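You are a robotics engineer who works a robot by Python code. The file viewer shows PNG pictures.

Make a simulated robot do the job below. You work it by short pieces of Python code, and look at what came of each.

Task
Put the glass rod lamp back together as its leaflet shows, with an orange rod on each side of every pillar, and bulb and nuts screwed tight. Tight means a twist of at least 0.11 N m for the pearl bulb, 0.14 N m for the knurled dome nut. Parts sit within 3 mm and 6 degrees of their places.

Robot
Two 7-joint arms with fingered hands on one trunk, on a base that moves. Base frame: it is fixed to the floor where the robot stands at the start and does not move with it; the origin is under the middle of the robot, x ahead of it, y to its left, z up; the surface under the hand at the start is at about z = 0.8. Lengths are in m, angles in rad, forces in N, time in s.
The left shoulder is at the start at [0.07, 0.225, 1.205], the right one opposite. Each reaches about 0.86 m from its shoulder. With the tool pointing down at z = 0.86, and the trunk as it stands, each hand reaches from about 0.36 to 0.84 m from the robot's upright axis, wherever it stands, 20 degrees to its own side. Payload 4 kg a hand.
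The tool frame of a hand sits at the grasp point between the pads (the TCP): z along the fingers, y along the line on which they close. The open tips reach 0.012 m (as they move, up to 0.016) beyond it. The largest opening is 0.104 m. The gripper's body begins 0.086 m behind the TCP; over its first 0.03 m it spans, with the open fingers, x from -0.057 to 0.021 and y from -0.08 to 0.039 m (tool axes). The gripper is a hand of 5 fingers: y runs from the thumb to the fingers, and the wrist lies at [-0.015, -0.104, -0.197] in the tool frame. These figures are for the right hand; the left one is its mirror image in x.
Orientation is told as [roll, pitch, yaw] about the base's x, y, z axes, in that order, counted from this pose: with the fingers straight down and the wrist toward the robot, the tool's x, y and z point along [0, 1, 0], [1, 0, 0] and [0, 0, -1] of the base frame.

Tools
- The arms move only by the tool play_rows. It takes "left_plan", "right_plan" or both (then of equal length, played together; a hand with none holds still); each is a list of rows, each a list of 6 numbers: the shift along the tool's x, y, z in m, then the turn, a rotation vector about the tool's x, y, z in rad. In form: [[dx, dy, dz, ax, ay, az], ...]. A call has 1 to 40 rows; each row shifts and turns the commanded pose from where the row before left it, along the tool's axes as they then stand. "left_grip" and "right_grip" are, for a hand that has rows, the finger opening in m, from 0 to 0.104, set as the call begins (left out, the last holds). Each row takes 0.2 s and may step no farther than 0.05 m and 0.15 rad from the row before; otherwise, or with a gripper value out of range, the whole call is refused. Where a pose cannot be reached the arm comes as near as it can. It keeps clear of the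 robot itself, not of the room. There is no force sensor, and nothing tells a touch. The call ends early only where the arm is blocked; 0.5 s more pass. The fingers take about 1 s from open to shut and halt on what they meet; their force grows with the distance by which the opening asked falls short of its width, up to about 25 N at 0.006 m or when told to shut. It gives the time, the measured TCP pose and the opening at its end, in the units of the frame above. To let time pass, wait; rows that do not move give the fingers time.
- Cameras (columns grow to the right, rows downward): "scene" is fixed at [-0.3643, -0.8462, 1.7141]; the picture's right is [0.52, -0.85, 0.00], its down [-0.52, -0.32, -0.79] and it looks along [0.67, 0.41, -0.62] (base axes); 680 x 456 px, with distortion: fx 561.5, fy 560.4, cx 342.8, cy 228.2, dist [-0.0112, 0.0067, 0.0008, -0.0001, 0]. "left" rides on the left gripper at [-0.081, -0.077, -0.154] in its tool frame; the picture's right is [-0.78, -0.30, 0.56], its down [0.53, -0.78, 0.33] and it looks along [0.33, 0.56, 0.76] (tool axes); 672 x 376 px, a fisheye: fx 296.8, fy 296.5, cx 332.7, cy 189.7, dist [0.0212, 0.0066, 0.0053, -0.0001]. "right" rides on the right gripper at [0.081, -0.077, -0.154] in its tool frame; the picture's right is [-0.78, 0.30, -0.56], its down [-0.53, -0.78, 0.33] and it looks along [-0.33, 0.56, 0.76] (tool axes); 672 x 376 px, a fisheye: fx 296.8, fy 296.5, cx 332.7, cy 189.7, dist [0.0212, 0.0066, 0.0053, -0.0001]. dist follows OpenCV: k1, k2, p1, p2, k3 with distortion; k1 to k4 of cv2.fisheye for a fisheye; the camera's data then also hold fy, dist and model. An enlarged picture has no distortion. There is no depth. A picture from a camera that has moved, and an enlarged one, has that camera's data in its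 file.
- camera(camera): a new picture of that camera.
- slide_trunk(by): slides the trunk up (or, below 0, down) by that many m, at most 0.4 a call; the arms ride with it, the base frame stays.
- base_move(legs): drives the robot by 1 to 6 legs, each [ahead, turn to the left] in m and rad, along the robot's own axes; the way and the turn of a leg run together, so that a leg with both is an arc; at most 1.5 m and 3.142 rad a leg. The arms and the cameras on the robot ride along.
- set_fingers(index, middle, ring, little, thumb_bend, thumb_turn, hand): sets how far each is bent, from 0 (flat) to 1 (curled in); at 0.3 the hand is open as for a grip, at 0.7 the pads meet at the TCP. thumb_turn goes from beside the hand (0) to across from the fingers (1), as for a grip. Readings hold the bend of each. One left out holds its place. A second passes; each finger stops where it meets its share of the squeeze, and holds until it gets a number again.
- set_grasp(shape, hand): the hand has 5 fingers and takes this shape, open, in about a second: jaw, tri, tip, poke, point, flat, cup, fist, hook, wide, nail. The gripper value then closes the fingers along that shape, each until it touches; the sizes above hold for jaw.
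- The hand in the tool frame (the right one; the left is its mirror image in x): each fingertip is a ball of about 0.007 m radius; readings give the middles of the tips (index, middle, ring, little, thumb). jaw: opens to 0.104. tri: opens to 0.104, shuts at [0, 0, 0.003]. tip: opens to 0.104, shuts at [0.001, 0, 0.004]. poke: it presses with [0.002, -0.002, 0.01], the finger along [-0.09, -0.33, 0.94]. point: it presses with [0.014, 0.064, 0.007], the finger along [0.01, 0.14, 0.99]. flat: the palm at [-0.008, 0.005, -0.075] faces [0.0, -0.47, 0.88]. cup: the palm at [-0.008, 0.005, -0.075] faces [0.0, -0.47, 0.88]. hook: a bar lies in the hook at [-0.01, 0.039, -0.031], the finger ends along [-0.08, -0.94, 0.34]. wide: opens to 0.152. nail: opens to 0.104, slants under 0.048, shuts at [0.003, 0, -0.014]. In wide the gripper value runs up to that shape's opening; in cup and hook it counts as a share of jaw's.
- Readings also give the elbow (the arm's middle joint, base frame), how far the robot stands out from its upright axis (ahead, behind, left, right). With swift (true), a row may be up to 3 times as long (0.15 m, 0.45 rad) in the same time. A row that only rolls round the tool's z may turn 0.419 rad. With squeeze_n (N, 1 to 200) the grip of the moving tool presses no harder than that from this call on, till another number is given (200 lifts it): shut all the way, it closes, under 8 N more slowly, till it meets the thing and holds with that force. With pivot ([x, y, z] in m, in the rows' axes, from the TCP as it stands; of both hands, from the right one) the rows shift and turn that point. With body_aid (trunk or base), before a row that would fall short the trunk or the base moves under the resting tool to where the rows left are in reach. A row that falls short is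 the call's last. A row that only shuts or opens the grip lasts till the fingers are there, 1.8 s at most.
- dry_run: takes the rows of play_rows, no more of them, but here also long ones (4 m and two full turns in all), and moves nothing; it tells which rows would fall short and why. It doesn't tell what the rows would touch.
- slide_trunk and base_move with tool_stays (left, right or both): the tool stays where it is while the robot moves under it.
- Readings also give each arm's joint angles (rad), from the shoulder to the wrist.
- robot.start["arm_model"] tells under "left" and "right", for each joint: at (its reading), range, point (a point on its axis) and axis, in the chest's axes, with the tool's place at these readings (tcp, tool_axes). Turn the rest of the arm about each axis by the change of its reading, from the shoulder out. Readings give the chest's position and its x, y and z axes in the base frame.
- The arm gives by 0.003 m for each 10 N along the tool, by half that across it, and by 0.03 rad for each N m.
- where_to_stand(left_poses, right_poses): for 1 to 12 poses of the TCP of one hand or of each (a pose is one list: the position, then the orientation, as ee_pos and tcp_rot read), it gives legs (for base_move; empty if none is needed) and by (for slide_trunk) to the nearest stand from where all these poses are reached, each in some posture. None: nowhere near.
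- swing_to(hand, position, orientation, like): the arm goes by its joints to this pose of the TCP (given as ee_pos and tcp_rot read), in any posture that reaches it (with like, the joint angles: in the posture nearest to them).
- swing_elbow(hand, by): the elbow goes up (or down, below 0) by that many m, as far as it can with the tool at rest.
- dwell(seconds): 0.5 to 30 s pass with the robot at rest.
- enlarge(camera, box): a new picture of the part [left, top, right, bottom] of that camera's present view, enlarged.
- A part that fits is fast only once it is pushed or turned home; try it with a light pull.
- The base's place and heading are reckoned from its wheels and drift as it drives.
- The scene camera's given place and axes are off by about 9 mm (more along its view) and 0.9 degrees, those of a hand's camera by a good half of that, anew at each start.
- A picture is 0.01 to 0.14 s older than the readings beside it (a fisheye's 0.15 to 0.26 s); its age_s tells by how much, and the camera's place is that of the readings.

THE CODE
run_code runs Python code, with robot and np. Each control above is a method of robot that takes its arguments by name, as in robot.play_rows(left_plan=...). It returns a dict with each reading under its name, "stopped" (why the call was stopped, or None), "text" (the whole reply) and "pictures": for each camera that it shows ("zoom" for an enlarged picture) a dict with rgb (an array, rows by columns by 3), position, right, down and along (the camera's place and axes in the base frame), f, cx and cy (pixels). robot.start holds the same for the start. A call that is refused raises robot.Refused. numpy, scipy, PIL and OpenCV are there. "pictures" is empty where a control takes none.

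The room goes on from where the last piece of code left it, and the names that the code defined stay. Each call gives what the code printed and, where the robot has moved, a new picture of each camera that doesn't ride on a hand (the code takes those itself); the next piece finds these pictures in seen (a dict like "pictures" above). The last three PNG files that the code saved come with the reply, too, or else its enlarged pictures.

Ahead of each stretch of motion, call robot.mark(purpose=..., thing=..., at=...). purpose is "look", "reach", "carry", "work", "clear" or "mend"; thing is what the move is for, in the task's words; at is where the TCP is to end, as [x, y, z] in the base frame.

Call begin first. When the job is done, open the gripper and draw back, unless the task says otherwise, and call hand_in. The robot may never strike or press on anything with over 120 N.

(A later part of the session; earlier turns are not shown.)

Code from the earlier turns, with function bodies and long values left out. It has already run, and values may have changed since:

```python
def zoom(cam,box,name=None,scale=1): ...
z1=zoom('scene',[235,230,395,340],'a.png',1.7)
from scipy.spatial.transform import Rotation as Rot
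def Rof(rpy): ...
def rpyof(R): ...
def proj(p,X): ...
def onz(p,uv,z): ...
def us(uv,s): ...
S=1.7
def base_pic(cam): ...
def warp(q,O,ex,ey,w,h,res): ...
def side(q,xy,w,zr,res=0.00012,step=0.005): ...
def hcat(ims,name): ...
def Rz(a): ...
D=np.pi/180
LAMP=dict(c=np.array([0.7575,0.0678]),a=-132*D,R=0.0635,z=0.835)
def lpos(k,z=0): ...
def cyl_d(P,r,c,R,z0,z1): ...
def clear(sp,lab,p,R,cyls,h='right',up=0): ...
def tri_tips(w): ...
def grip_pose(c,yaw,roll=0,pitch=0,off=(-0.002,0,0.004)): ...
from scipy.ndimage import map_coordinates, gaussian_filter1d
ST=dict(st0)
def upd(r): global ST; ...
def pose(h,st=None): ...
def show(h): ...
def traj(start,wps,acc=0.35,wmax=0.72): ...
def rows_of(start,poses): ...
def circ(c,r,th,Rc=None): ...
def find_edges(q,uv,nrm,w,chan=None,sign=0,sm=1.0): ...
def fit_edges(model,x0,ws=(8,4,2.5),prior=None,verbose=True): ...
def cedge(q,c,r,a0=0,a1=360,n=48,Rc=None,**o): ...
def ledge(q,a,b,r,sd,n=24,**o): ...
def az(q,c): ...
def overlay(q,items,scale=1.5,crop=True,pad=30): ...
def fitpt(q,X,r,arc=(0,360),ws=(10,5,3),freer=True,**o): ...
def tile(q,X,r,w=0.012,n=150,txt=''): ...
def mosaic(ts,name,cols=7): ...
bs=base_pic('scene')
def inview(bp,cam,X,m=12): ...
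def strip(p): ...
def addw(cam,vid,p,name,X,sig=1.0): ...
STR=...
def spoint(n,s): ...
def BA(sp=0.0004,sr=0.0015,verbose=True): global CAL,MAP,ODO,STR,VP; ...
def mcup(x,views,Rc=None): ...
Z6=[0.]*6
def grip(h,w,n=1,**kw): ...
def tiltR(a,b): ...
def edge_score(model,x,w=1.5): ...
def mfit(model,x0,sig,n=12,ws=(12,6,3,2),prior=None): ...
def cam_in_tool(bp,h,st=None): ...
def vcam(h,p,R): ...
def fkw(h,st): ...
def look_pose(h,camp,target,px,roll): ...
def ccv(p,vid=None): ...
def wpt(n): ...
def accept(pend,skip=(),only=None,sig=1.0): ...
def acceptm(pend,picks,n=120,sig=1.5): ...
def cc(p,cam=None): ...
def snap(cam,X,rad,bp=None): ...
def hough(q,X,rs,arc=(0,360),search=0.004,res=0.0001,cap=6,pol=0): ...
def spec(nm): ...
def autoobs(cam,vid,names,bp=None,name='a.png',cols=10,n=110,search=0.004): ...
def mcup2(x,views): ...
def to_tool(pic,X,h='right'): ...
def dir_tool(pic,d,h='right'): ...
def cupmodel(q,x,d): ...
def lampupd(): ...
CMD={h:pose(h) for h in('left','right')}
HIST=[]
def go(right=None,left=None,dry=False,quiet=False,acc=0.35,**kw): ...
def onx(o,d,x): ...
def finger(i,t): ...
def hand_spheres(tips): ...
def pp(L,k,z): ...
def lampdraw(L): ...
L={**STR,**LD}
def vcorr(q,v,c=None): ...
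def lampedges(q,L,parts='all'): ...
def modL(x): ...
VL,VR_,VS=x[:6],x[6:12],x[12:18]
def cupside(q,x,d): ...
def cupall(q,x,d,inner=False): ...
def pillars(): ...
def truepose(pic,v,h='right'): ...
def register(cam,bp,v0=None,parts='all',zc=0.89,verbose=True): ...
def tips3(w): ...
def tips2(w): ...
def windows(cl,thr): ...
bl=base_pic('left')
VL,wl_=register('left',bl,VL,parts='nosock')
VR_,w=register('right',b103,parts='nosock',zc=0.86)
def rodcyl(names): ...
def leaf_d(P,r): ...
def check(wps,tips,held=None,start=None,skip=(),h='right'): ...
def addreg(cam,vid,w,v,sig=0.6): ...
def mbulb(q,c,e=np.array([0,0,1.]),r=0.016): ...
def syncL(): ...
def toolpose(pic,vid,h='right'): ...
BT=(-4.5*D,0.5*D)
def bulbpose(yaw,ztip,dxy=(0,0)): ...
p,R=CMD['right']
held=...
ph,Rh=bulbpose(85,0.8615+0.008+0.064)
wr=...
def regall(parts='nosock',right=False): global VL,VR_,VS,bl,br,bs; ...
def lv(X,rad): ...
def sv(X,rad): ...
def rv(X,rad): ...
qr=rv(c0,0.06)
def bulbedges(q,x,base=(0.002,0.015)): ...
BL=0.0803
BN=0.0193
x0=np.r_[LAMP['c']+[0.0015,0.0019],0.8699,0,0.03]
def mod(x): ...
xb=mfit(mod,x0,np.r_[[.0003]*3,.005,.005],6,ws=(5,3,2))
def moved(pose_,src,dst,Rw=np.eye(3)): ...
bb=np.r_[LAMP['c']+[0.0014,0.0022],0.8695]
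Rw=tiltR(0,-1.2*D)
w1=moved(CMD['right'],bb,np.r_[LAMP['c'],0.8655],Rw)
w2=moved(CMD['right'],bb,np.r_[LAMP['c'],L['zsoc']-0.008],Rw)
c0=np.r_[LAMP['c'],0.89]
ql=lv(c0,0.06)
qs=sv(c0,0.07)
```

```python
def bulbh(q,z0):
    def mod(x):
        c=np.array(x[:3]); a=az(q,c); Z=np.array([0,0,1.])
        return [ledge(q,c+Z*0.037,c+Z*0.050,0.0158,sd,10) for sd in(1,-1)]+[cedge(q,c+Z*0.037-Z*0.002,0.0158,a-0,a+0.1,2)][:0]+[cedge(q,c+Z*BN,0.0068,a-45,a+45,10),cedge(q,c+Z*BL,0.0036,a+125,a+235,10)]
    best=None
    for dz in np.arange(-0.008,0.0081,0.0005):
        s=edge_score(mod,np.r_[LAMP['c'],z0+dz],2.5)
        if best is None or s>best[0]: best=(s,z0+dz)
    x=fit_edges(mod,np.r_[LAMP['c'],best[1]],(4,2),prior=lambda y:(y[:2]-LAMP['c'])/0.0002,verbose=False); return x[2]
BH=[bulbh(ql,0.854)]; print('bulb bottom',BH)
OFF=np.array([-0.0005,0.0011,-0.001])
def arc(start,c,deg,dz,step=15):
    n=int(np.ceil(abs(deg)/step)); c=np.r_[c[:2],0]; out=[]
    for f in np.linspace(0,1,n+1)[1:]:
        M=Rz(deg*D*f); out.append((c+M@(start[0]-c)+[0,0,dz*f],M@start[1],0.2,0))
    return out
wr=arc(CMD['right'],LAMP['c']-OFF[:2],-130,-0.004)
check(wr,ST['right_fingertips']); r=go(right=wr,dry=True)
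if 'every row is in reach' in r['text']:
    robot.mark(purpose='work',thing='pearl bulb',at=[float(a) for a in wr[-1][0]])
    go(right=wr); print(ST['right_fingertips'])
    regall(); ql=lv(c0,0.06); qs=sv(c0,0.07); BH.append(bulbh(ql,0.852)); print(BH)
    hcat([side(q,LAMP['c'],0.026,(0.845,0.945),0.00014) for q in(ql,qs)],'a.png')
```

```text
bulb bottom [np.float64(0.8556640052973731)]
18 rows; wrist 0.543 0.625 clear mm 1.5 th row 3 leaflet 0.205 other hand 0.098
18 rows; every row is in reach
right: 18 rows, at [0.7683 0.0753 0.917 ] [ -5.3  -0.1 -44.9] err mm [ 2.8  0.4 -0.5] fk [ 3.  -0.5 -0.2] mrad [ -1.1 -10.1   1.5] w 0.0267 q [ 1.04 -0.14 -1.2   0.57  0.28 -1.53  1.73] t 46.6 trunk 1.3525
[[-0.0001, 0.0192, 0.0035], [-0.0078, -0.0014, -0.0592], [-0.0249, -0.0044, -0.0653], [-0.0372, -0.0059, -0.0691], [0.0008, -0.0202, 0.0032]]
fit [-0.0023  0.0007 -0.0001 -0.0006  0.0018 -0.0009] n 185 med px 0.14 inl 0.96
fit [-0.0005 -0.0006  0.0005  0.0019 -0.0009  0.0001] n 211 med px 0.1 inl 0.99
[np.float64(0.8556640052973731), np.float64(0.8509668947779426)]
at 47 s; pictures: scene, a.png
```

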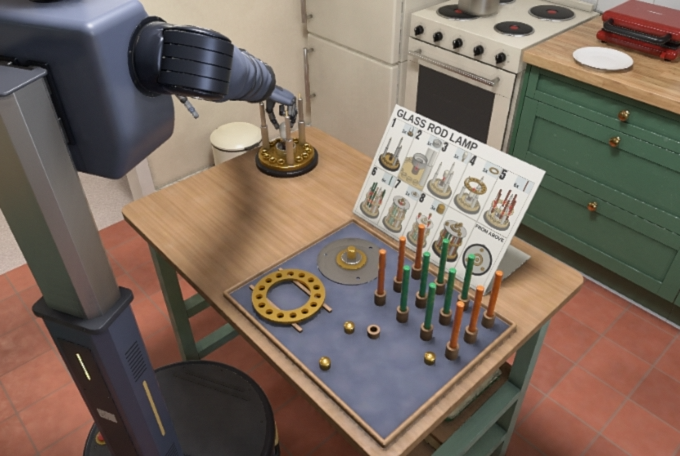

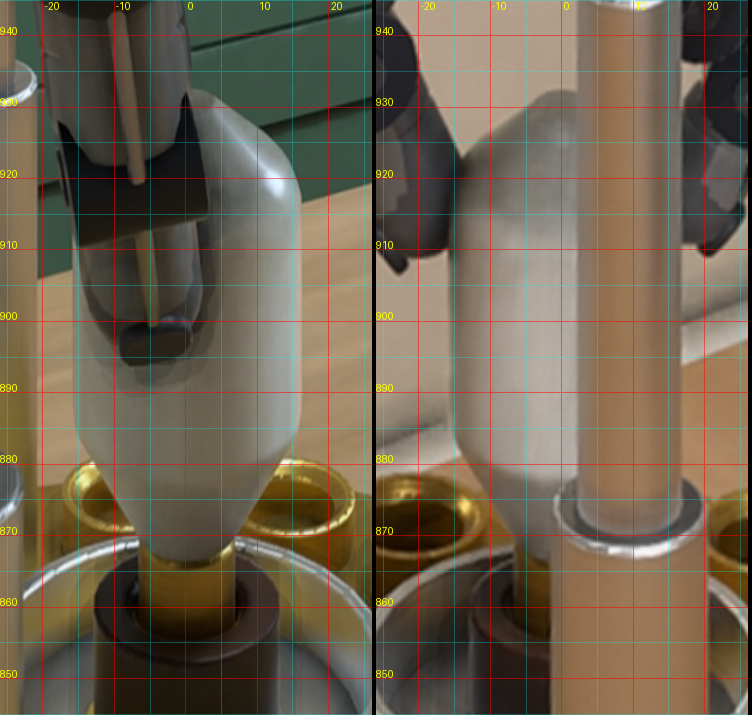

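```python
robot.mark(purpose='work',thing='pearl bulb',at=[float(a) for a in bulbpose(95,0.915)[0]])
grip('right',0.042); print(pose('right')[0]-CMD['right'][0],Rot.from_matrix(pose('right')[1]@CMD['right'][1].T).as_rotvec())
def bp_(y,z): p,R=bulbpose(y,z); return (p-OFF,R,0.2,0)
wr=[bp_(y,0.915) for y in(-30,-10,15,40,65,95)]
tp_=np.array(ST['right_fingertips']); check([(w[0]+OFF,)+w[1:] for w in wr],tp_,start=pose('right'))
go(right=wr)
regall(); ql=lv(c0,0.06); qs=sv(c0,0.07); BH.append(bulbh(ql,0.852)); print(BH)
hcat([side(q,LAMP['c'],0.04,(0.845,0.945),0.00016) for q in(ql,qs)],'a.png')
```

```text
grip 0.0412 [[-0.0005, 0.028, 0.0036], [-0.008, -0.0037, -0.0472], [-0.0247, -0.0074, -0.0582], [-0.037, -0.0079, -0.0641], [-0.0003, -0.0281, 0.0032]]
[-0.0015  0.0016 -0.0026] [-0.0011  0.0026  0.0006]
19 rows; wrist 0.546 0.621 clear mm 2.3 th row 0 leaflet 0.202 other hand 0.098
right: 19 rows, at [0.7644 0.0728 0.9193] [-4.6  0.4 95.2] err mm [ 0.7  1.3 -0.7] fk [ 0.7  2.4 -0.4] mrad [ 1.8 -1.3  3.9] w 0.0412 q [ 1.08  0.26 -1.28  0.74  1.74 -0.97 -1.28] t 52.4 trunk 1.3513
fit [-0.0014 -0.      0.0006 -0.0023 -0.0018 -0.0002] n 178 med px 0.16 inl 0.98
fit [-0.0004 -0.0006  0.0005  0.0028 -0.0008  0.0002] n 195 med px 0.1 inl 0.98
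[np.float64(0.8556640052973731), np.float64(0.8509668947779426), np.float64(0.8508830930374293)]
at 52 s; pictures: scene, a.png
```

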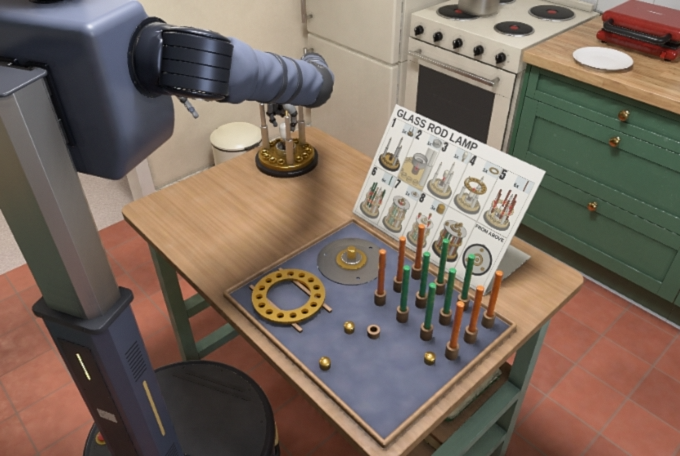

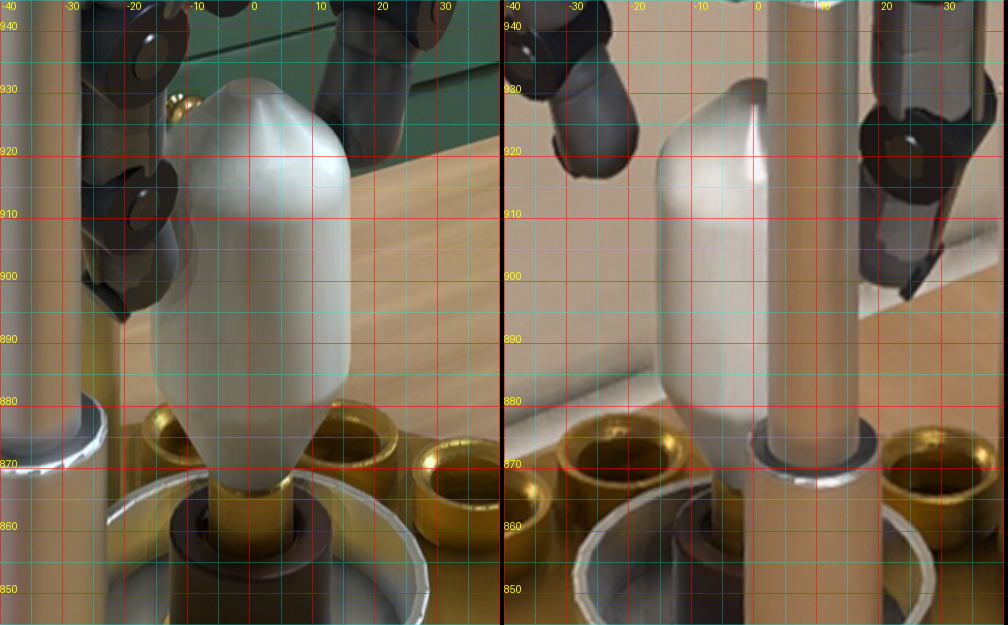

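```python
grip('right',0.0,squeeze_n=8)
wr=arc(CMD['right'],LAMP['c']-OFF[:2],-125,-0.0015)
robot.mark(purpose='work',thing='pearl bulb',at=[float(a) for a in wr[-1][0]])
go(right=wr); print(ST['right_fingertips'])
regall(); ql=lv(c0,0.06); qs=sv(c0,0.07); BH.append(bulbh(ql,0.850)); print(np.array(BH)*1000)
hcat([side(q,LAMP['c'],0.026,(0.845,0.945),0.00016) for q in(ql,qs)],'a.png')
```

```text
grip 0.0264 [[-0.0002, 0.0187, 0.0039], [-0.0078, -0.0039, -0.0524], [-0.0248, -0.0067, -0.0616], [-0.0352, -0.0091, -0.0656], [0.0005, -0.0218, 0.0031]]
right: 18 rows, at [0.7647 0.0721 0.918 ] [ -4.4   0.4 -29.9] err mm [ 0.5  0.4 -0.5] fk [1.5 0.6 0.2] mrad [ 1.3 -2.8  2.6] w 0.0244 q [ 1.03  0.04 -1.35  0.88  0.39 -1.47  1.64] t 57.9 trunk 1.3528
[[0.0011, 0.0198, 0.0043], [-0.0089, -0.0025, -0.0581], [-0.0244, -0.005, -0.0653], [-0.037, -0.006, -0.0693], [0.0008, -0.0209, 0.0034]]
fit [-0.0013 -0.0003  0.0007  0.0012  0.0005 -0.0018] n 196 med px 0.14 inl 0.97
fit [-0.0002 -0.0004  0.0003  0.0018 -0.0012 -0.0001] n 211 med px 0.1 inl 0.98
[855.664  850.9669 850.8831 849.6601]
at 58 s; pictures: scene, a.png
```

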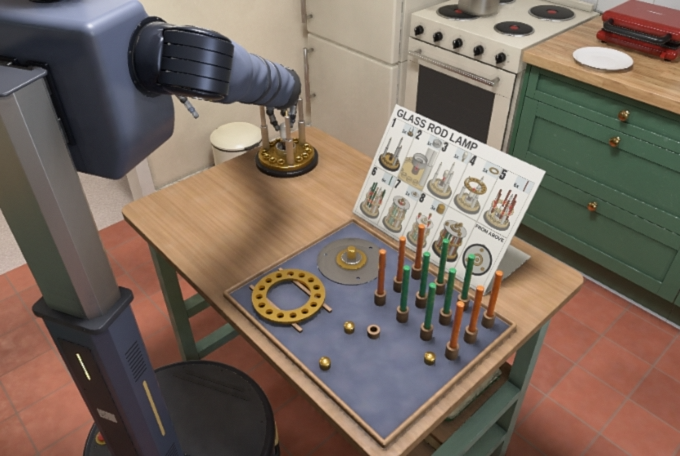

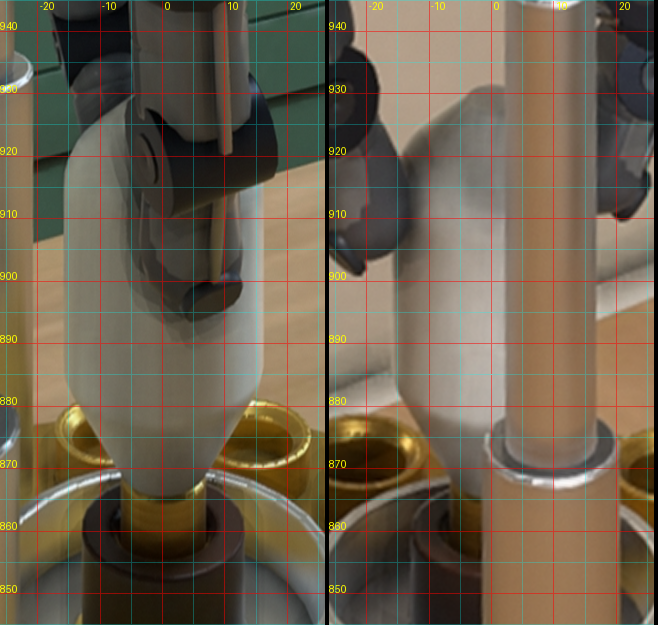

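```python
OFF=np.array([0.0,0.0011,-0.0008])
def lampangle():
    """lamp turn and shift as the fixed scene camera sees it"""
    q=vcorr(cc(snap('scene',np.r_[LAMP['c'],0.89],0.125)),VS0)
    mod=lambda x:lampedges(q,{**L,'lx':L['lx']+x[0],'ly':L['ly']+x[1],'la':L['la']+x[2]},'nosock')
    x=fit_edges(mod,np.zeros(3),(8,4,2),verbose=False); return np.round([x[0]*1000,x[1]*1000,x[2]/D],2),round(edge_score(mod,x),2)
VS0=VS.copy(); print(lampangle())
def yawerr(h='right'): return Rot.from_matrix(pose(h)[1]@CMD[h][1].T).as_rotvec()*1000
def bstroke(sq,deg=125,feed=0.0012):
    z=BH[-1]+0.0645
    robot.mark(purpose='work',thing='pearl bulb',at=[float(a) for a in bulbpose(95-deg,z-feed)[0]])
    upd(robot.play_rows(right_plan=[Z6],right_grip=0.041))
    y0=rpyof(CMD['right'][1])[2]/D
    go(right=[bp_(y,z) for y in np.linspace(y0,95,7)[1:]],quiet=True)
    upd(robot.play_rows(right_plan=[Z6],right_grip=0.0,squeeze_n=sq)); w0=ST['right_gripper_width']
    go(right=arc(CMD['right'],LAMP['c']-OFF[:2],-deg,-feed),quiet=True)
    global bl,VL
    bl=base_pic('left'); VL,_=register('left',bl,VL,'nosock',verbose=False); BH.append(bulbh(lv(c0,0.06),BH[-1]-0.001))
    print('z',round(BH[-1]*1000,2),'w',w0,ST['right_gripper_width'],'err',np.round((pose('right')[0]-CMD['right'][0])*1000,1),np.round(yawerr(),1),'lamp',lampangle(),'t',ST['clock'])
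for k in range(3):
    bstroke(5)
    if BH[-2]-BH[-1]<0.0008: break
```

```text
(array([ 0.02,  0.01, -0.  ]), np.float64(0.65))
z 849.71 w 0.0282 0.028 err [ 3.   1.5 -1.7] [ 1.6 -6.4  2.6] lamp (array([-0.01, -0.  , -0.01]), np.float64(0.62)) t 68.8
at 69 s; pictures: scene, 361_zoom.png, 362_zoom.png, 364_zoom.png
```

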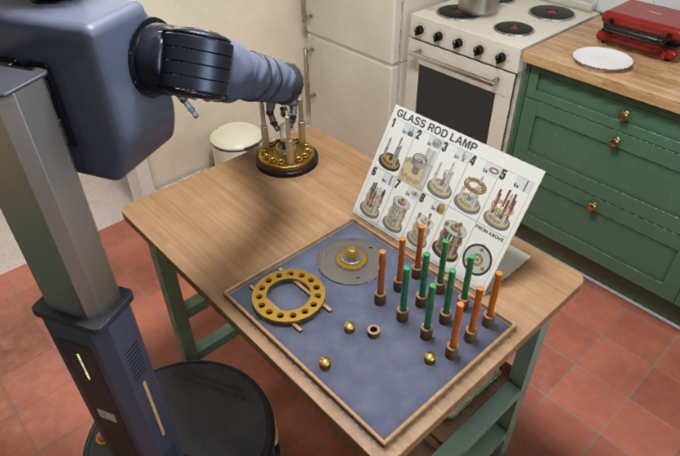

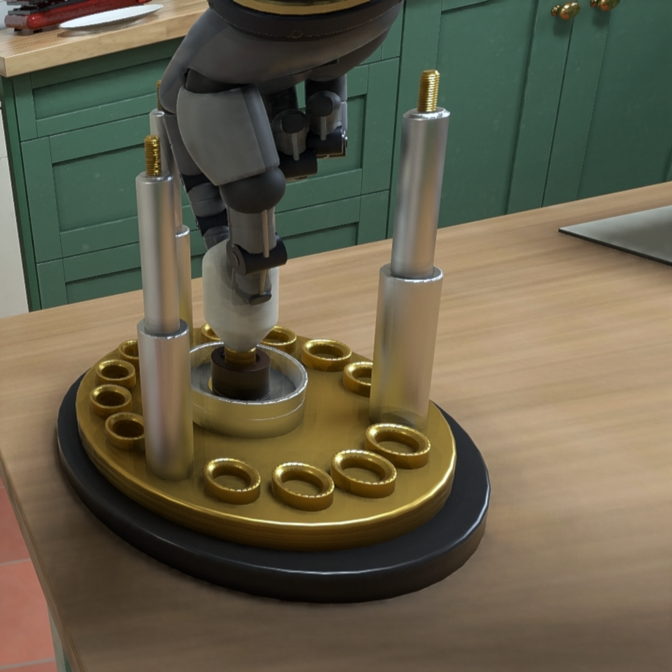

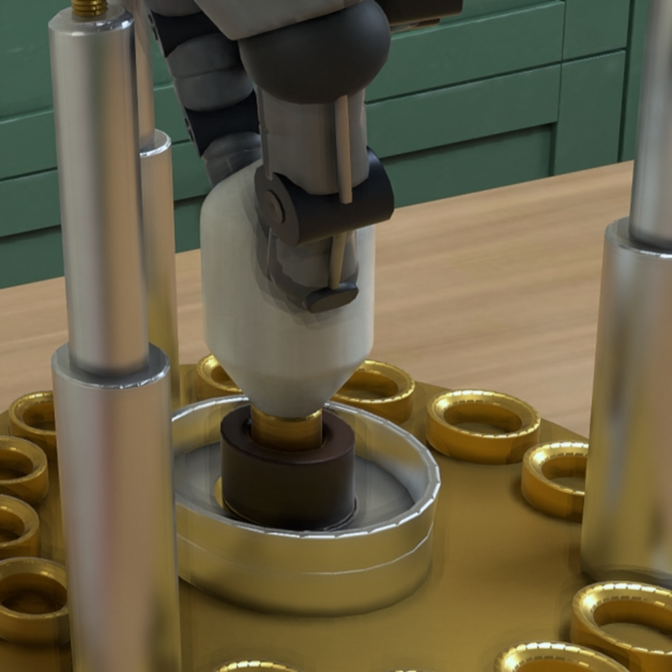

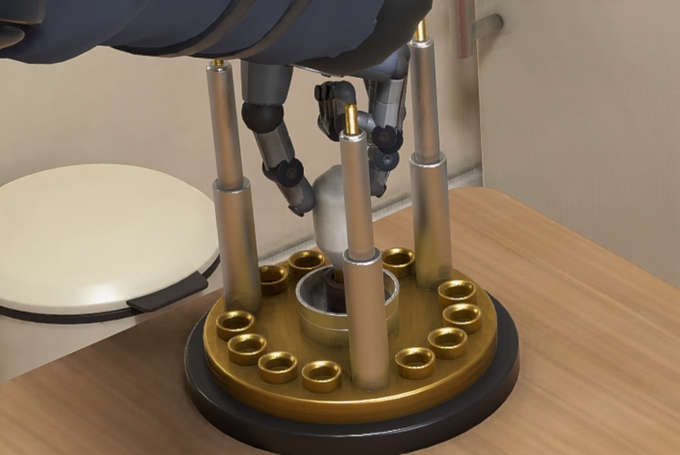

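```python
ql2=lv(np.r_[LAMP['c'],0.87],0.03)
hcat([side(q,LAMP['c'],0.02,(0.845,0.895),0.0001) for q in(ql,ql2)],'a.png')
z=zoom('scene',[458,185,484,211],'b.png',1.2)
```

```text
at 69 s; pictures: a.png, b.png
```

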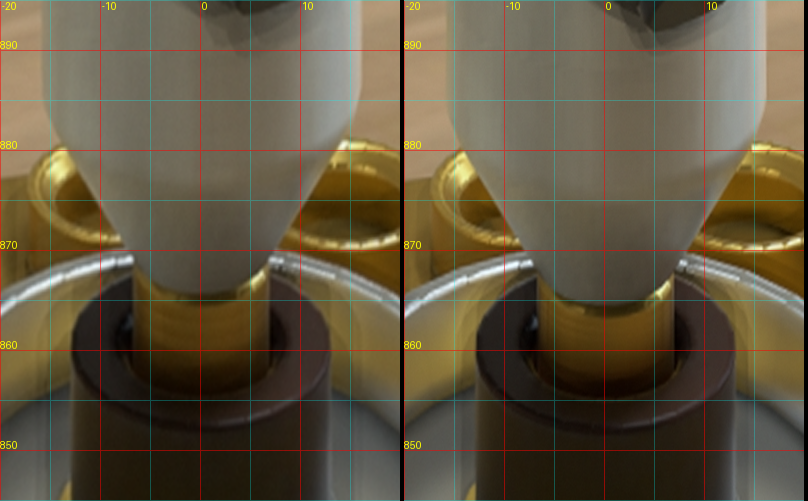

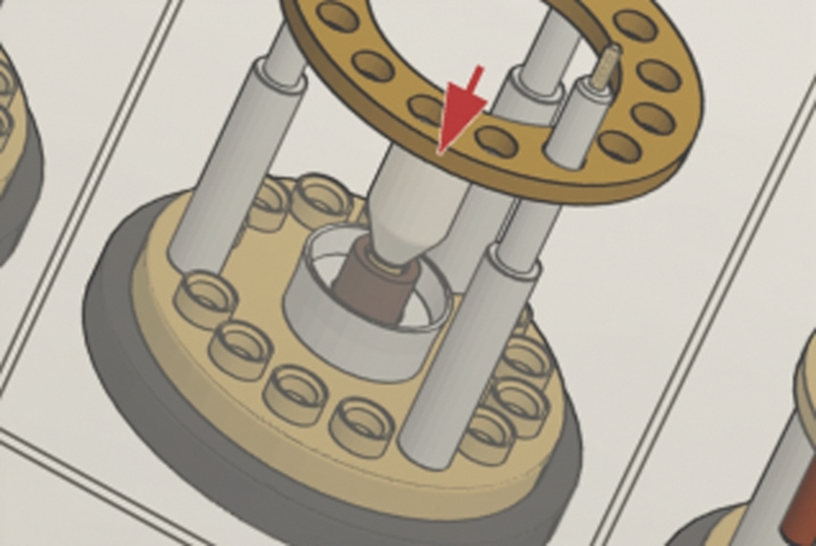

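```python
def neck(q):
    d=np.r_[LAMP['c']-q['position'][:2],0]; d/=np.linalg.norm(d); ex=np.cross(d,[0,0,1.])
    im=warp(q,np.r_[LAMP['c'],0],ex,np.array([0,0,1.]),(-0.0015,0.0015),(0.854,0.874),0.00005).astype(float).mean(1)
    s=im[:,2]/(im[:,0]+1); g=gaussian_filter1d(s,4,order=1); k=g[:].argmin(); return 0.874-k*0.00005
n0=neck(ql); BH[-1]=0.84966+neck(ql2)-n0; print(n0,BH[-1])
def bulbh(q,z0): return 0.84966+neck(q)-n0
for k in range(3):
    bstroke(5)
    if BH[-2]-BH[-1]<0.0008: break
ql2=lv(np.r_[LAMP['c'],0.87],0.03); hcat([side(ql2,LAMP['c'],0.02,(0.845,0.895),0.0001)],'a.png')
```

```text
0.8656 0.8485600000000001
z 847.16 w 0.0273 0.0274 err [ 0.6 -0.7 -1.8] [-1.3 -1.3 -1.4] lamp (array([-0.02, -0.03, -0.01]), np.float64(0.66)) t 79.7
z 846.21 w 0.0278 0.0264 err [ 0.8  1.6 -1.9] [-4.6 -5.1  3.6] lamp (array([-0.02, -0.03,  0.  ]), np.float64(0.69)) t 90.8
z 845.41 w 0.0269 0.0289 err [ 2.3  0.4 -3. ] [ 3.2 -1.5  0.6] lamp (array([-0.04, -0.04, -0.  ]), np.float64(0.68)) t 101.8
at 102 s; pictures: scene, a.png
```

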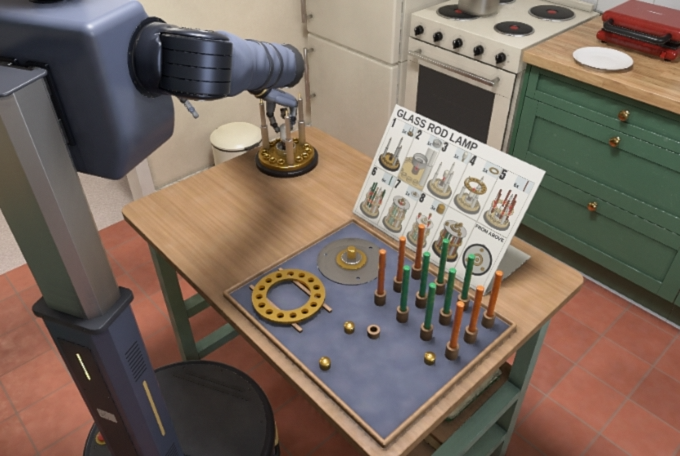

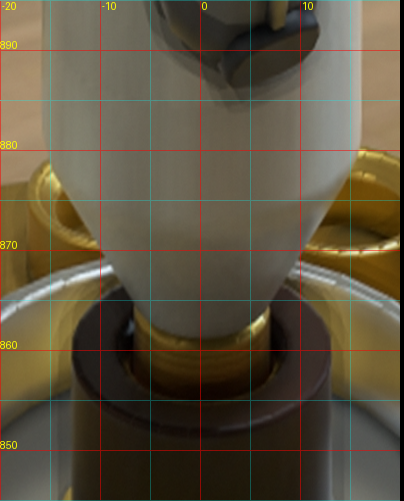

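```python
def prof(q,w=0.002,zr=(0.846,0.874)):
    d=np.r_[LAMP['c']-q['position'][:2],0]; d/=np.linalg.norm(d); ex=np.cross(d,[0,0,1.])
    return warp(q,np.r_[LAMP['c'],0],ex,np.array([0,0,1.]),(-w,w),zr,0.00005).astype(float).mean(1)
def neck2(q):
    im=prof(q); zz=0.874-np.arange(len(im))*0.00005
    s=im[:,2]/(im[:,0]+1); g=gaussian_filter1d(s,4,order=1); zn=zz[np.where(zz>0.857,g,0).argmin()]
    g=gaussian_filter1d(im.sum(1),4,order=1); zs=zz[np.where((zz>0.8505)&(zz<0.854),g,0).argmin()]
    return zn,zs
print(neck2(ql),neck2(ql2)); r0=neck2(ql); r0=r0[0]-r0[1]
def bulbh(q,z0): a,b=neck2(q); return 0.84966+(a-b)-r0
BH[-1]=bulbh(ql2,0); print(BH[-1])
for k in range(2):
    bstroke(5,feed=0.001)
    if BH[-2]-BH[-1]<0.0007: break
ql2=lv(np.r_[LAMP['c'],0.87],0.03); print(neck2(ql2)); hcat([side(ql2,LAMP['c'],0.02,(0.845,0.895),0.0001)],'a.png')
```

```text
(np.float64(0.86565), np.float64(0.85245)) (np.float64(0.8613), np.float64(0.85225))
0.84551
z 844.46 w 0.0246 0.0241 err [ 1.8  1.2 -2.6] [  2.7 -10.5   3.6] lamp (array([-0.06, -0.05, -0.01]), np.float64(0.66)) t 112.5
right: 18 rows, at [0.7619 0.0748 0.9096] [-4.4  0.1 95.2] err mm [-1.3  3.3 -4.1] fk [-0.6  1.1 -3.5] mrad [7.5 3.2 2.9] w 0.0414 q [ 1.16  0.26 -1.56  0.7   2.03 -0.87 -1.35] t 118.1 trunk 1.3515
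z 843.46 w 0.0257 0.0274 err [ 2.   1.3 -3.5] [ 1.6 -6.4 -2.4] lamp (array([-0.07, -0.07, -0.  ]), np.float64(0.66)) t 123.4
(np.float64(0.8593), np.float64(0.8523))
at 123 s; pictures: scene, a.png
```

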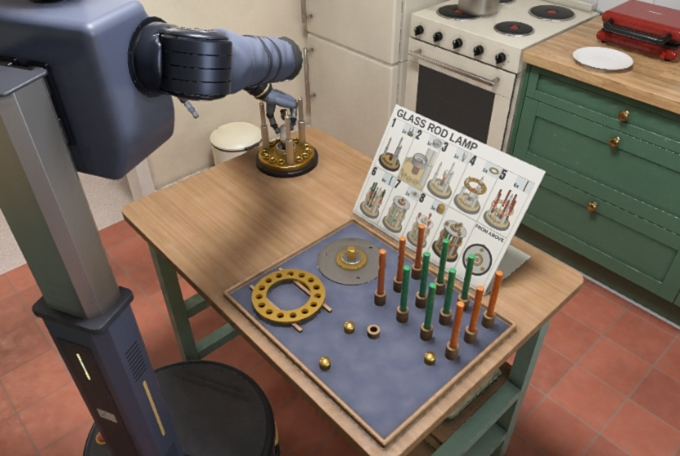

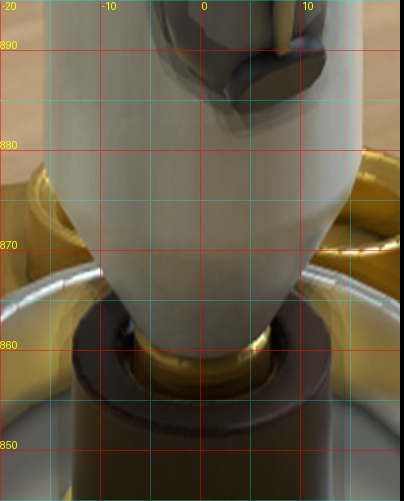

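```python
def rows_of(start,poses):
    p,R=start; rows=[]
    for q,Q in poses:
        r=np.round(np.r_[R.T@(q-p),Rot.from_matrix(R.T@Q).as_rotvec()],4); rows.append([float(a) for a in r]); p=p+R@r[:3]; R=R@Rot.from_rotvec(r[3:]).as_matrix()
    return rows
def rebase(h='right',g=0.5,verbose=True):
    p,R=pose(h); t,Q=fkw(h,ST); c,C=CMD[h]; e=(p+t)/2-c; a=(Rot.from_matrix(R@C.T).as_rotvec()+Rot.from_matrix(Q@C.T).as_rotvec())/2
    CMD[h]=(c+g*e,Rot.from_rotvec(g*a).as_matrix()@C)
    if verbose: print('rebase',np.round(e*1000,1),np.round(a*1000,1))
for hh in HIST[-14:]:
    print(np.round(rpyof(hh[1][1])[2]/D),np.round((hh[2][0]-hh[1][0])*1000,1),np.round((hh[3][0]-hh[1][0])*1000,1),np.round(Rot.from_matrix(hh[2][1]@hh[1][1].T).as_rotvec()*1000,1),np.round(Rot.from_matrix(hh[3][1]@hh[1][1].T).as_rotvec()*1000,1))
```

```text
95.0 [ 0.7  1.3 -0.7] [ 0.7  2.4 -0.4] [ 1.8 -1.3  3.9] [ 2.6 -2.6  2.6]
-30.0 [ 0.5  0.4 -0.5] [1.5 0.6 0.2] [ 1.3 -2.8  2.6] [ 0.8 -2.8  1. ]
95.0 [-0.4  2.7 -1.8] [ 1.4  1.7 -0.9] [2.3 4.8 4.9] [1.9 3.8 4.2]
-30.0 [ 3.   1.5 -1.7] [ 1.6  1.4 -1.6] [ 1.6 -6.4  2.6] [ 3.  -6.8  0.6]
95.0 [ 0.2  1.5 -2.9] [ 0.7  1.2 -0.7] [0.2 5.6 2.9] [1.7 3.2 1.1]
-30.0 [ 0.6 -0.7 -1.8] [ 1.7  0.1 -1.7] [-1.3 -1.3 -1.4] [-1.6  1.2 -2.8]
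95.0 [-0.3  2.4 -3. ] [-0.1  2.7 -2.5] [5.3 5.  2.9] [5.3 6.4 4.4]
-30.0 [ 0.8  1.6 -1.9] [ 1.6  0.5 -2.3] [-4.6 -5.1  3.6] [-3.3 -3.1  4.1]
95.0 [-0.7  0.8 -2.1] [-1.5  0.3 -3.3] [0.3 4.6 1.9] [3.  6.1 0.1]
-30.0 [ 2.3  0.4 -3. ] [ 2.4  1.5 -1.7] [ 3.2 -1.5  0.6] [ 0.6 -2.8  1.9]
95.0 [-2.6  2.3 -3.9] [-0.9  2.8 -4.8] [3.3 4.9 1.9] [3.8 4.4 4.2]
-30.0 [ 1.8  1.2 -2.6] [ 2.7  1.1 -3.1] [  2.7 -10.5   3.6] [ 0.8 -8.5  3.4]
95.0 [-1.3  3.3 -4.1] [-0.6  1.1 -3.5] [7.5 3.2 2.9] [7.2 2.9 1.1]
-30.0 [ 2.   1.3 -3.5] [ 2.   0.5 -2.7] [ 1.6 -6.4 -2.4] [ 1.9 -5.4 -1.8]
at 123 s; pictures: none, as the robot has not moved
```

```python
OFF=np.zeros(3)
def bstroke(sq,deg=125,feed=0.001,y1=95):
    z=BH[-1]+0.0655
    robot.mark(purpose='work',thing='pearl bulb',at=[float(a) for a in bulbpose(y1-deg,z-feed)[0]])
    upd(robot.play_rows(right_plan=[Z6],right_grip=0.041)); rebase(g=0.7)
    y0=rpyof(CMD['right'][1])[2]/D
    go(right=[bp_(y,z) for y in np.linspace(y0,y1,7)[1:]],quiet=True); rebase(g=0.4)
    upd(robot.play_rows(right_plan=[Z6],right_grip=0.0,squeeze_n=sq)); w0=ST['right_gripper_width']
    go(right=arc(CMD['right'],LAMP['c']-OFF[:2],-deg,-feed),quiet=True)
    global bl,VL
    bl=base_pic('left'); VL,_=register('left',bl,VL,'nosock',verbose=False); BH.append(bulbh(lv(np.r_[LAMP['c'],0.87],0.03),BH[-1]-0.001))
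    print('z',round(BH[-1]*1000,2),'w',w0,ST['right_gripper_width'],'err',np.round((pose('right')[0]-CMD['right'][0])*1000,1),np.round(yawerr(),1),'lamp',lampangle(),'t',ST['clock'])
bstroke(5,feed=0.0005); print(ST['right_fingertips'])
ql2=lv(np.r_[LAMP['c'],0.88],0.05); hcat([side(ql2,LAMP['c'],0.026,(0.845,0.935),0.00014)],'a.png')
```

```text
rebase [-0.9  2.1 -3.5] [3.1 0.4 3.8]
rebase [-0.3 -1.2 -2. ] [ 1.8 -0.5  3. ]
z 842.91 w 0.0275 0.0276 err [ 1.7 -1.8  0.3] [ 1.6 -0.9 -1.6] lamp (array([-0.07, -0.07, -0.  ]), np.float64(0.67)) t 134.5
[[-0.0007, 0.0204, 0.0044], [-0.0079, -0.0023, -0.0571], [-0.0252, -0.0048, -0.064], [-0.0371, -0.0069, -0.069], [-0.0001, -0.0224, 0.0027]]
at 134 s; pictures: scene, a.png
```

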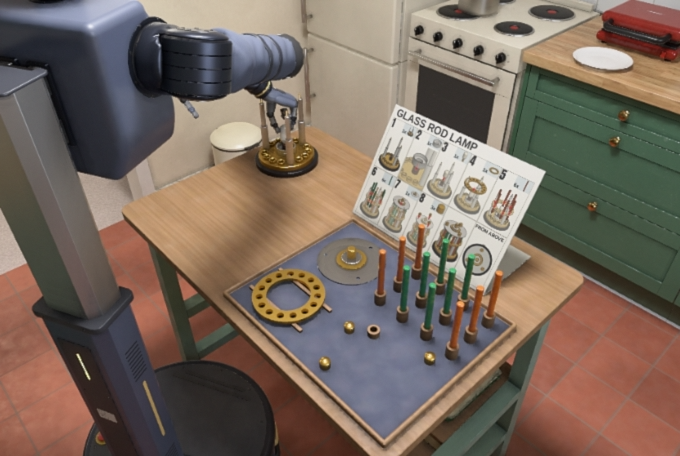

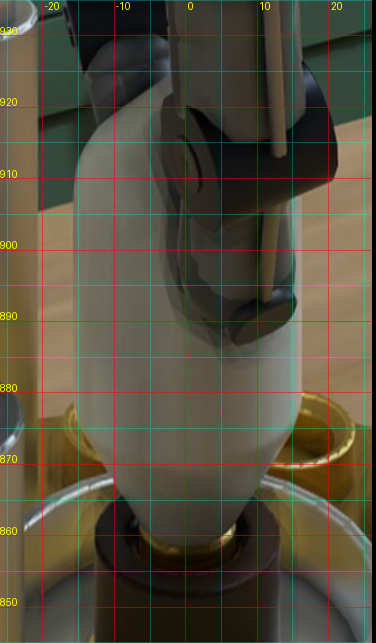

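```python
z=BH[-1]+0.0645
robot.mark(purpose='work',thing='pearl bulb',at=[float(a) for a in bulbpose(-20,z)[0]])
upd(robot.play_rows(right_plan=[Z6],right_grip=0.041)); rebase(g=0.6)
go(right=[bp_(y,z) for y in np.linspace(-30,40,5)[1:]]); rebase(g=0.4)
grip('right',0.0,squeeze_n=14)
def bulbpic():
    p,R=CMD['right']; b=base_pic('right'); return dict(robot.enlarge(camera='right',box=[265,205,365,305])['pictures']['zoom'])['rgb']
i0=bulbpic(); e0=yawerr()
go(right=arc(CMD['right'],LAMP['c'],-18,0)); print(ST['right_fingertips'],lampangle(),e0,yawerr())
i1=bulbpic(); hcat([i0,i1],'a.png')
```

```text
rebase [ 0.6 -0.9 -0.5] [ 0.9 -0.5 -1.5]
right: 11 rows, at [0.7627 0.0719 0.91  ] [-4.6  0.7 39.9] err mm [-0.6 -0.9 -1.4] fk [-1.3  1.2 -2.1] mrad [-4.   0.9 -1.1] w 0.0419 q [ 1.38  0.32 -2.08  1.2   0.93 -0.51  0.91] t 139.2 trunk 1.3492
rebase [-1.   0.1 -1.8] [-3.5  1.7 -0.9]
grip 0.0268 [[0.0002, 0.021, 0.0045], [-0.0081, -0.0037, -0.0482], [-0.0252, -0.0064, -0.0557], [-0.0361, -0.0079, -0.0623], [0.0003, -0.0199, 0.0027]]
right: 5 rows, at [0.7628 0.0747 0.9089] [-4.1  0.7 22. ] err mm [-0.3  1.7 -1.8] fk [-0.3  3.7  0.2] mrad [5.6 5.3 0.3] w 0.026 q [ 1.33  0.28 -1.99  1.2   0.77 -0.76  1.27] t 141.9 trunk 1.3528
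[[0.001, 0.0206, 0.0037], [-0.009, -0.0024, -0.0595], [-0.0253, -0.0043, -0.0657], [-0.0371, -0.0049, -0.0708], [-0.0004, -0.0191, 0.0015]] (array([-0.2 , -0.15, -0.01]), np.float64(0.67)) [-2.5748  0.261  -0.7619] [5.6015 5.3397 0.2941]
at 142 s; pictures: scene, a.png
```

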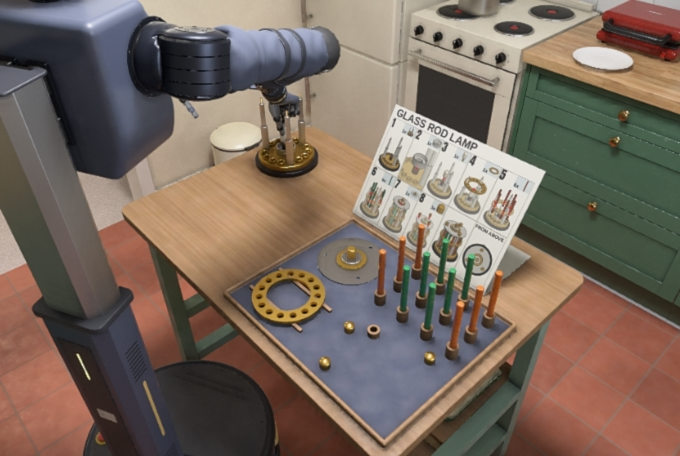

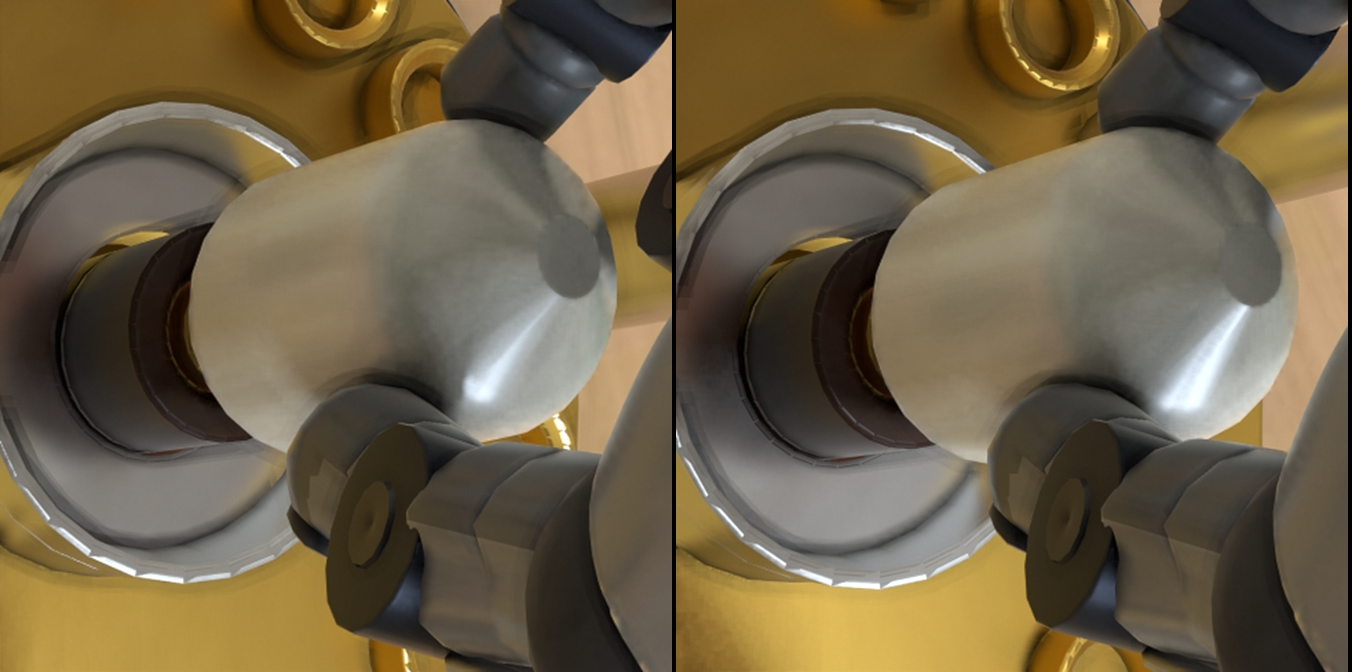

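```python
def facet(pic=None):
    pic=pic or dict(robot.enlarge(camera='right',box=[265,205,365,305])['pictures']['zoom']); pic['cam']='right'; q=cc(pic)
    zc=BH[-1]+0.0355; a=az(q,LAMP['c'])
    x=fit_edges(lambda x:[cedge(q,[x[0],x[1],zc],x[2],a-62,a+50,60)],np.r_[LAMP['c'],0.016],(25,12,6,4),prior=lambda y:[(y[2]-0.0159)/0.00002],verbose=False)
    _,P,Pn,_o=cedge(q,[x[0],x[1],zc],x[2],a-62,a+50,225); uv=proj(q,P); t=np.gradient(uv,axis=0); n=np.stack([t[:,1],-t[:,0]],1); n/=np.linalg.norm(n,axis=1)[:,None]
    m,ok,b=find_edges(q,uv,n,4); W=np.array([onz(q,u,zc) for u in m])[:,:2]-x[:2]; r=np.hypot(*W.T); th=np.arctan2(W[:,1],W[:,0]); th=np.unwrap(th)
    r=r-np.polyval(np.polyfit(th[ok],r[ok],3),th); out=[]
    for N in(12,14,16,18,20,24):
        c=np.mean((r*np.exp(1j*N*th))[ok])*2; out.append((N,round(abs(c)*1000,3),round(np.angle(c)/N/D,1)))
    return out,pic['rgb']
o1,i1=facet(); print(o1); e0=yawerr()
go(right=arc(CMD['right'],LAMP['c'],-20,0)); print(ST['right_fingertips'],lampangle())
o2,i2=facet(); print(o2); hcat([i1,i2],'a.png')
bl=base_pic('left'); VL,_=register('left',bl,VL,'nosock',verbose=False); print(bulbh(lv(np.r_[LAMP['c'],0.87],0.03),0))
```

```text
[(12, np.float64(0.012), np.float64(-3.9)), (14, np.float64(0.008), np.float64(-8.9)), (16, np.float64(0.015), np.float64(-4.3)), (18, np.float64(0.005), np.float64(1.5)), (20, np.float64(0.03), np.float64(-2.2)), (24, np.float64(0.046), np.float64(0.6))]
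right: 5 rows, at [0.7623 0.0776 0.9091] [-4.4  0.7  2.3] err mm [-0.9  4.5 -1.6] fk [-0.5  5.9  0.6] mrad [3.1 3.  5.4] w 0.0257 q [ 1.3   0.2  -1.95  1.13  0.75 -1.01  1.54] t 143.3 trunk 1.3544
[[0.0007, 0.0191, 0.0036], [-0.009, -0.0024, -0.0595], [-0.0251, -0.004, -0.0653], [-0.0371, -0.0049, -0.0708], [0.0041, -0.0163, 0.0019]] (array([-0.14, -0.11, -0.03]), np.float64(0.66))
[(12, np.float64(0.014), np.float64(8.7)), (14, np.float64(0.029), np.float64(-0.3)), (16, np.float64(0.024), np.float64(-2.0)), (18, np.float64(0.028), np.float64(-7.4)), (20, np.float64(0.034), np.float64(3.5)), (24, np.float64(0.036), np.float64(-0.0))]
0.8427600000000001
at 143 s; pictures: scene, a.png
```

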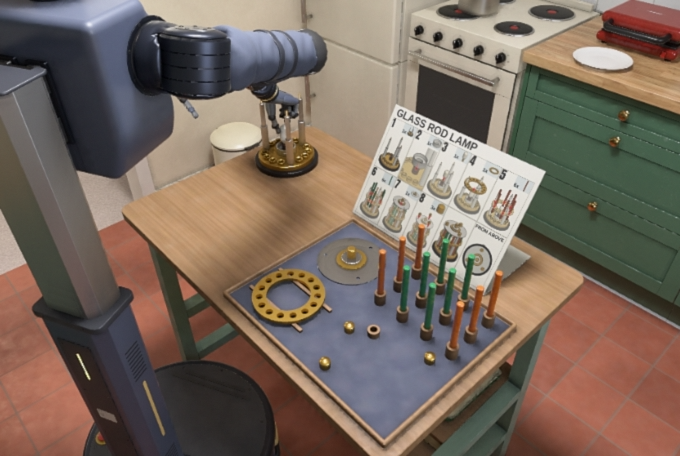

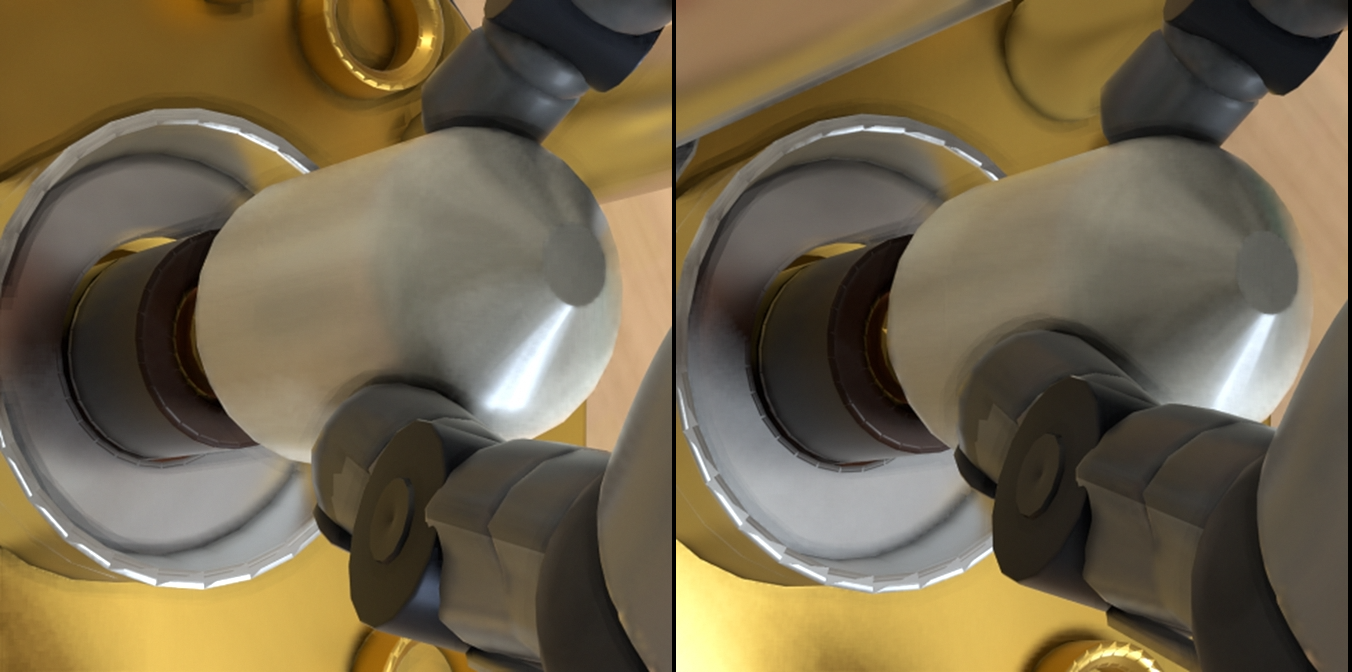

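```python
p,R=CMD['right']
robot.mark(purpose='clear',thing='pearl bulb',at=[float(p[0]),float(p[1]),1.04])
grip('right',0.046); rebase(g=0.5)
o3,i3=facet(); print(o3)
bl=base_pic('left'); VL,_=register('left',bl,VL,'nosock',verbose=False); print(bulbh(lv(np.r_[LAMP['c'],0.87],0.03),0),lampangle())
# ring sizes from the pictures taken earlier
z1['cam']='scene'; q=cc(z1); RC=np.array([STR['rx'],STR['ry'],STR['rz']]); a=az(q,RC)
mod=lambda x:[cedge(q,RC,x[0],a+100,a+260),cedge(q,RC,x[1],a-70,a+70),cedge(q,RC-[0,0,x[2]],x[0],a-60,a+60),cedge(q,RC-[0,0,x[2]],x[1],a+130,a+230,20)]
xr=fit_edges(mod,[0.082,0.049,0.008],(10,5,2)); hcat([overlay(q,mod(xr),2)],'a.png')
for n,uv in dict(b1a=(130,392),b1b=(478,703),b2a=(335,270),b2b=(686,563)).items(): print(n,onz(q,us(uv,S),STR['rz']-xr[2]))
```

```text
grip 0.0451 [[-0.0006, 0.0302, 0.0043], [-0.0093, -0.0041, -0.0481], [-0.0253, -0.0079, -0.0571], [-0.0365, -0.0079, -0.0623], [-0.0004, -0.0307, 0.0041]]
rebase [-0.5  1.5 -0.5] [0.3 4.6 0.6]
[(12, np.float64(0.015), np.float64(10.7)), (14, np.float64(0.018), np.float64(-0.4)), (16, np.float64(0.008), np.float64(-2.1)), (18, np.float64(0.019), np.float64(-6.1)), (20, np.float64(0.011), np.float64(5.2)), (24, np.float64(0.048), np.float64(3.0))]
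0.8428100000000001 (array([-0.13, -0.11, -0.02]), np.float64(0.66))
fit [0.08   0.0492 0.0085] n 123 med px 0.16 inl 1.0
b1a [ 0.2798 -0.1872  0.8136]
b1b [ 0.2335 -0.3571  0.8136]
b2a [ 0.3603 -0.2085  0.8136]
b2b [ 0.3126 -0.3789  0.8136]
at 145 s; pictures: scene, a.png
```

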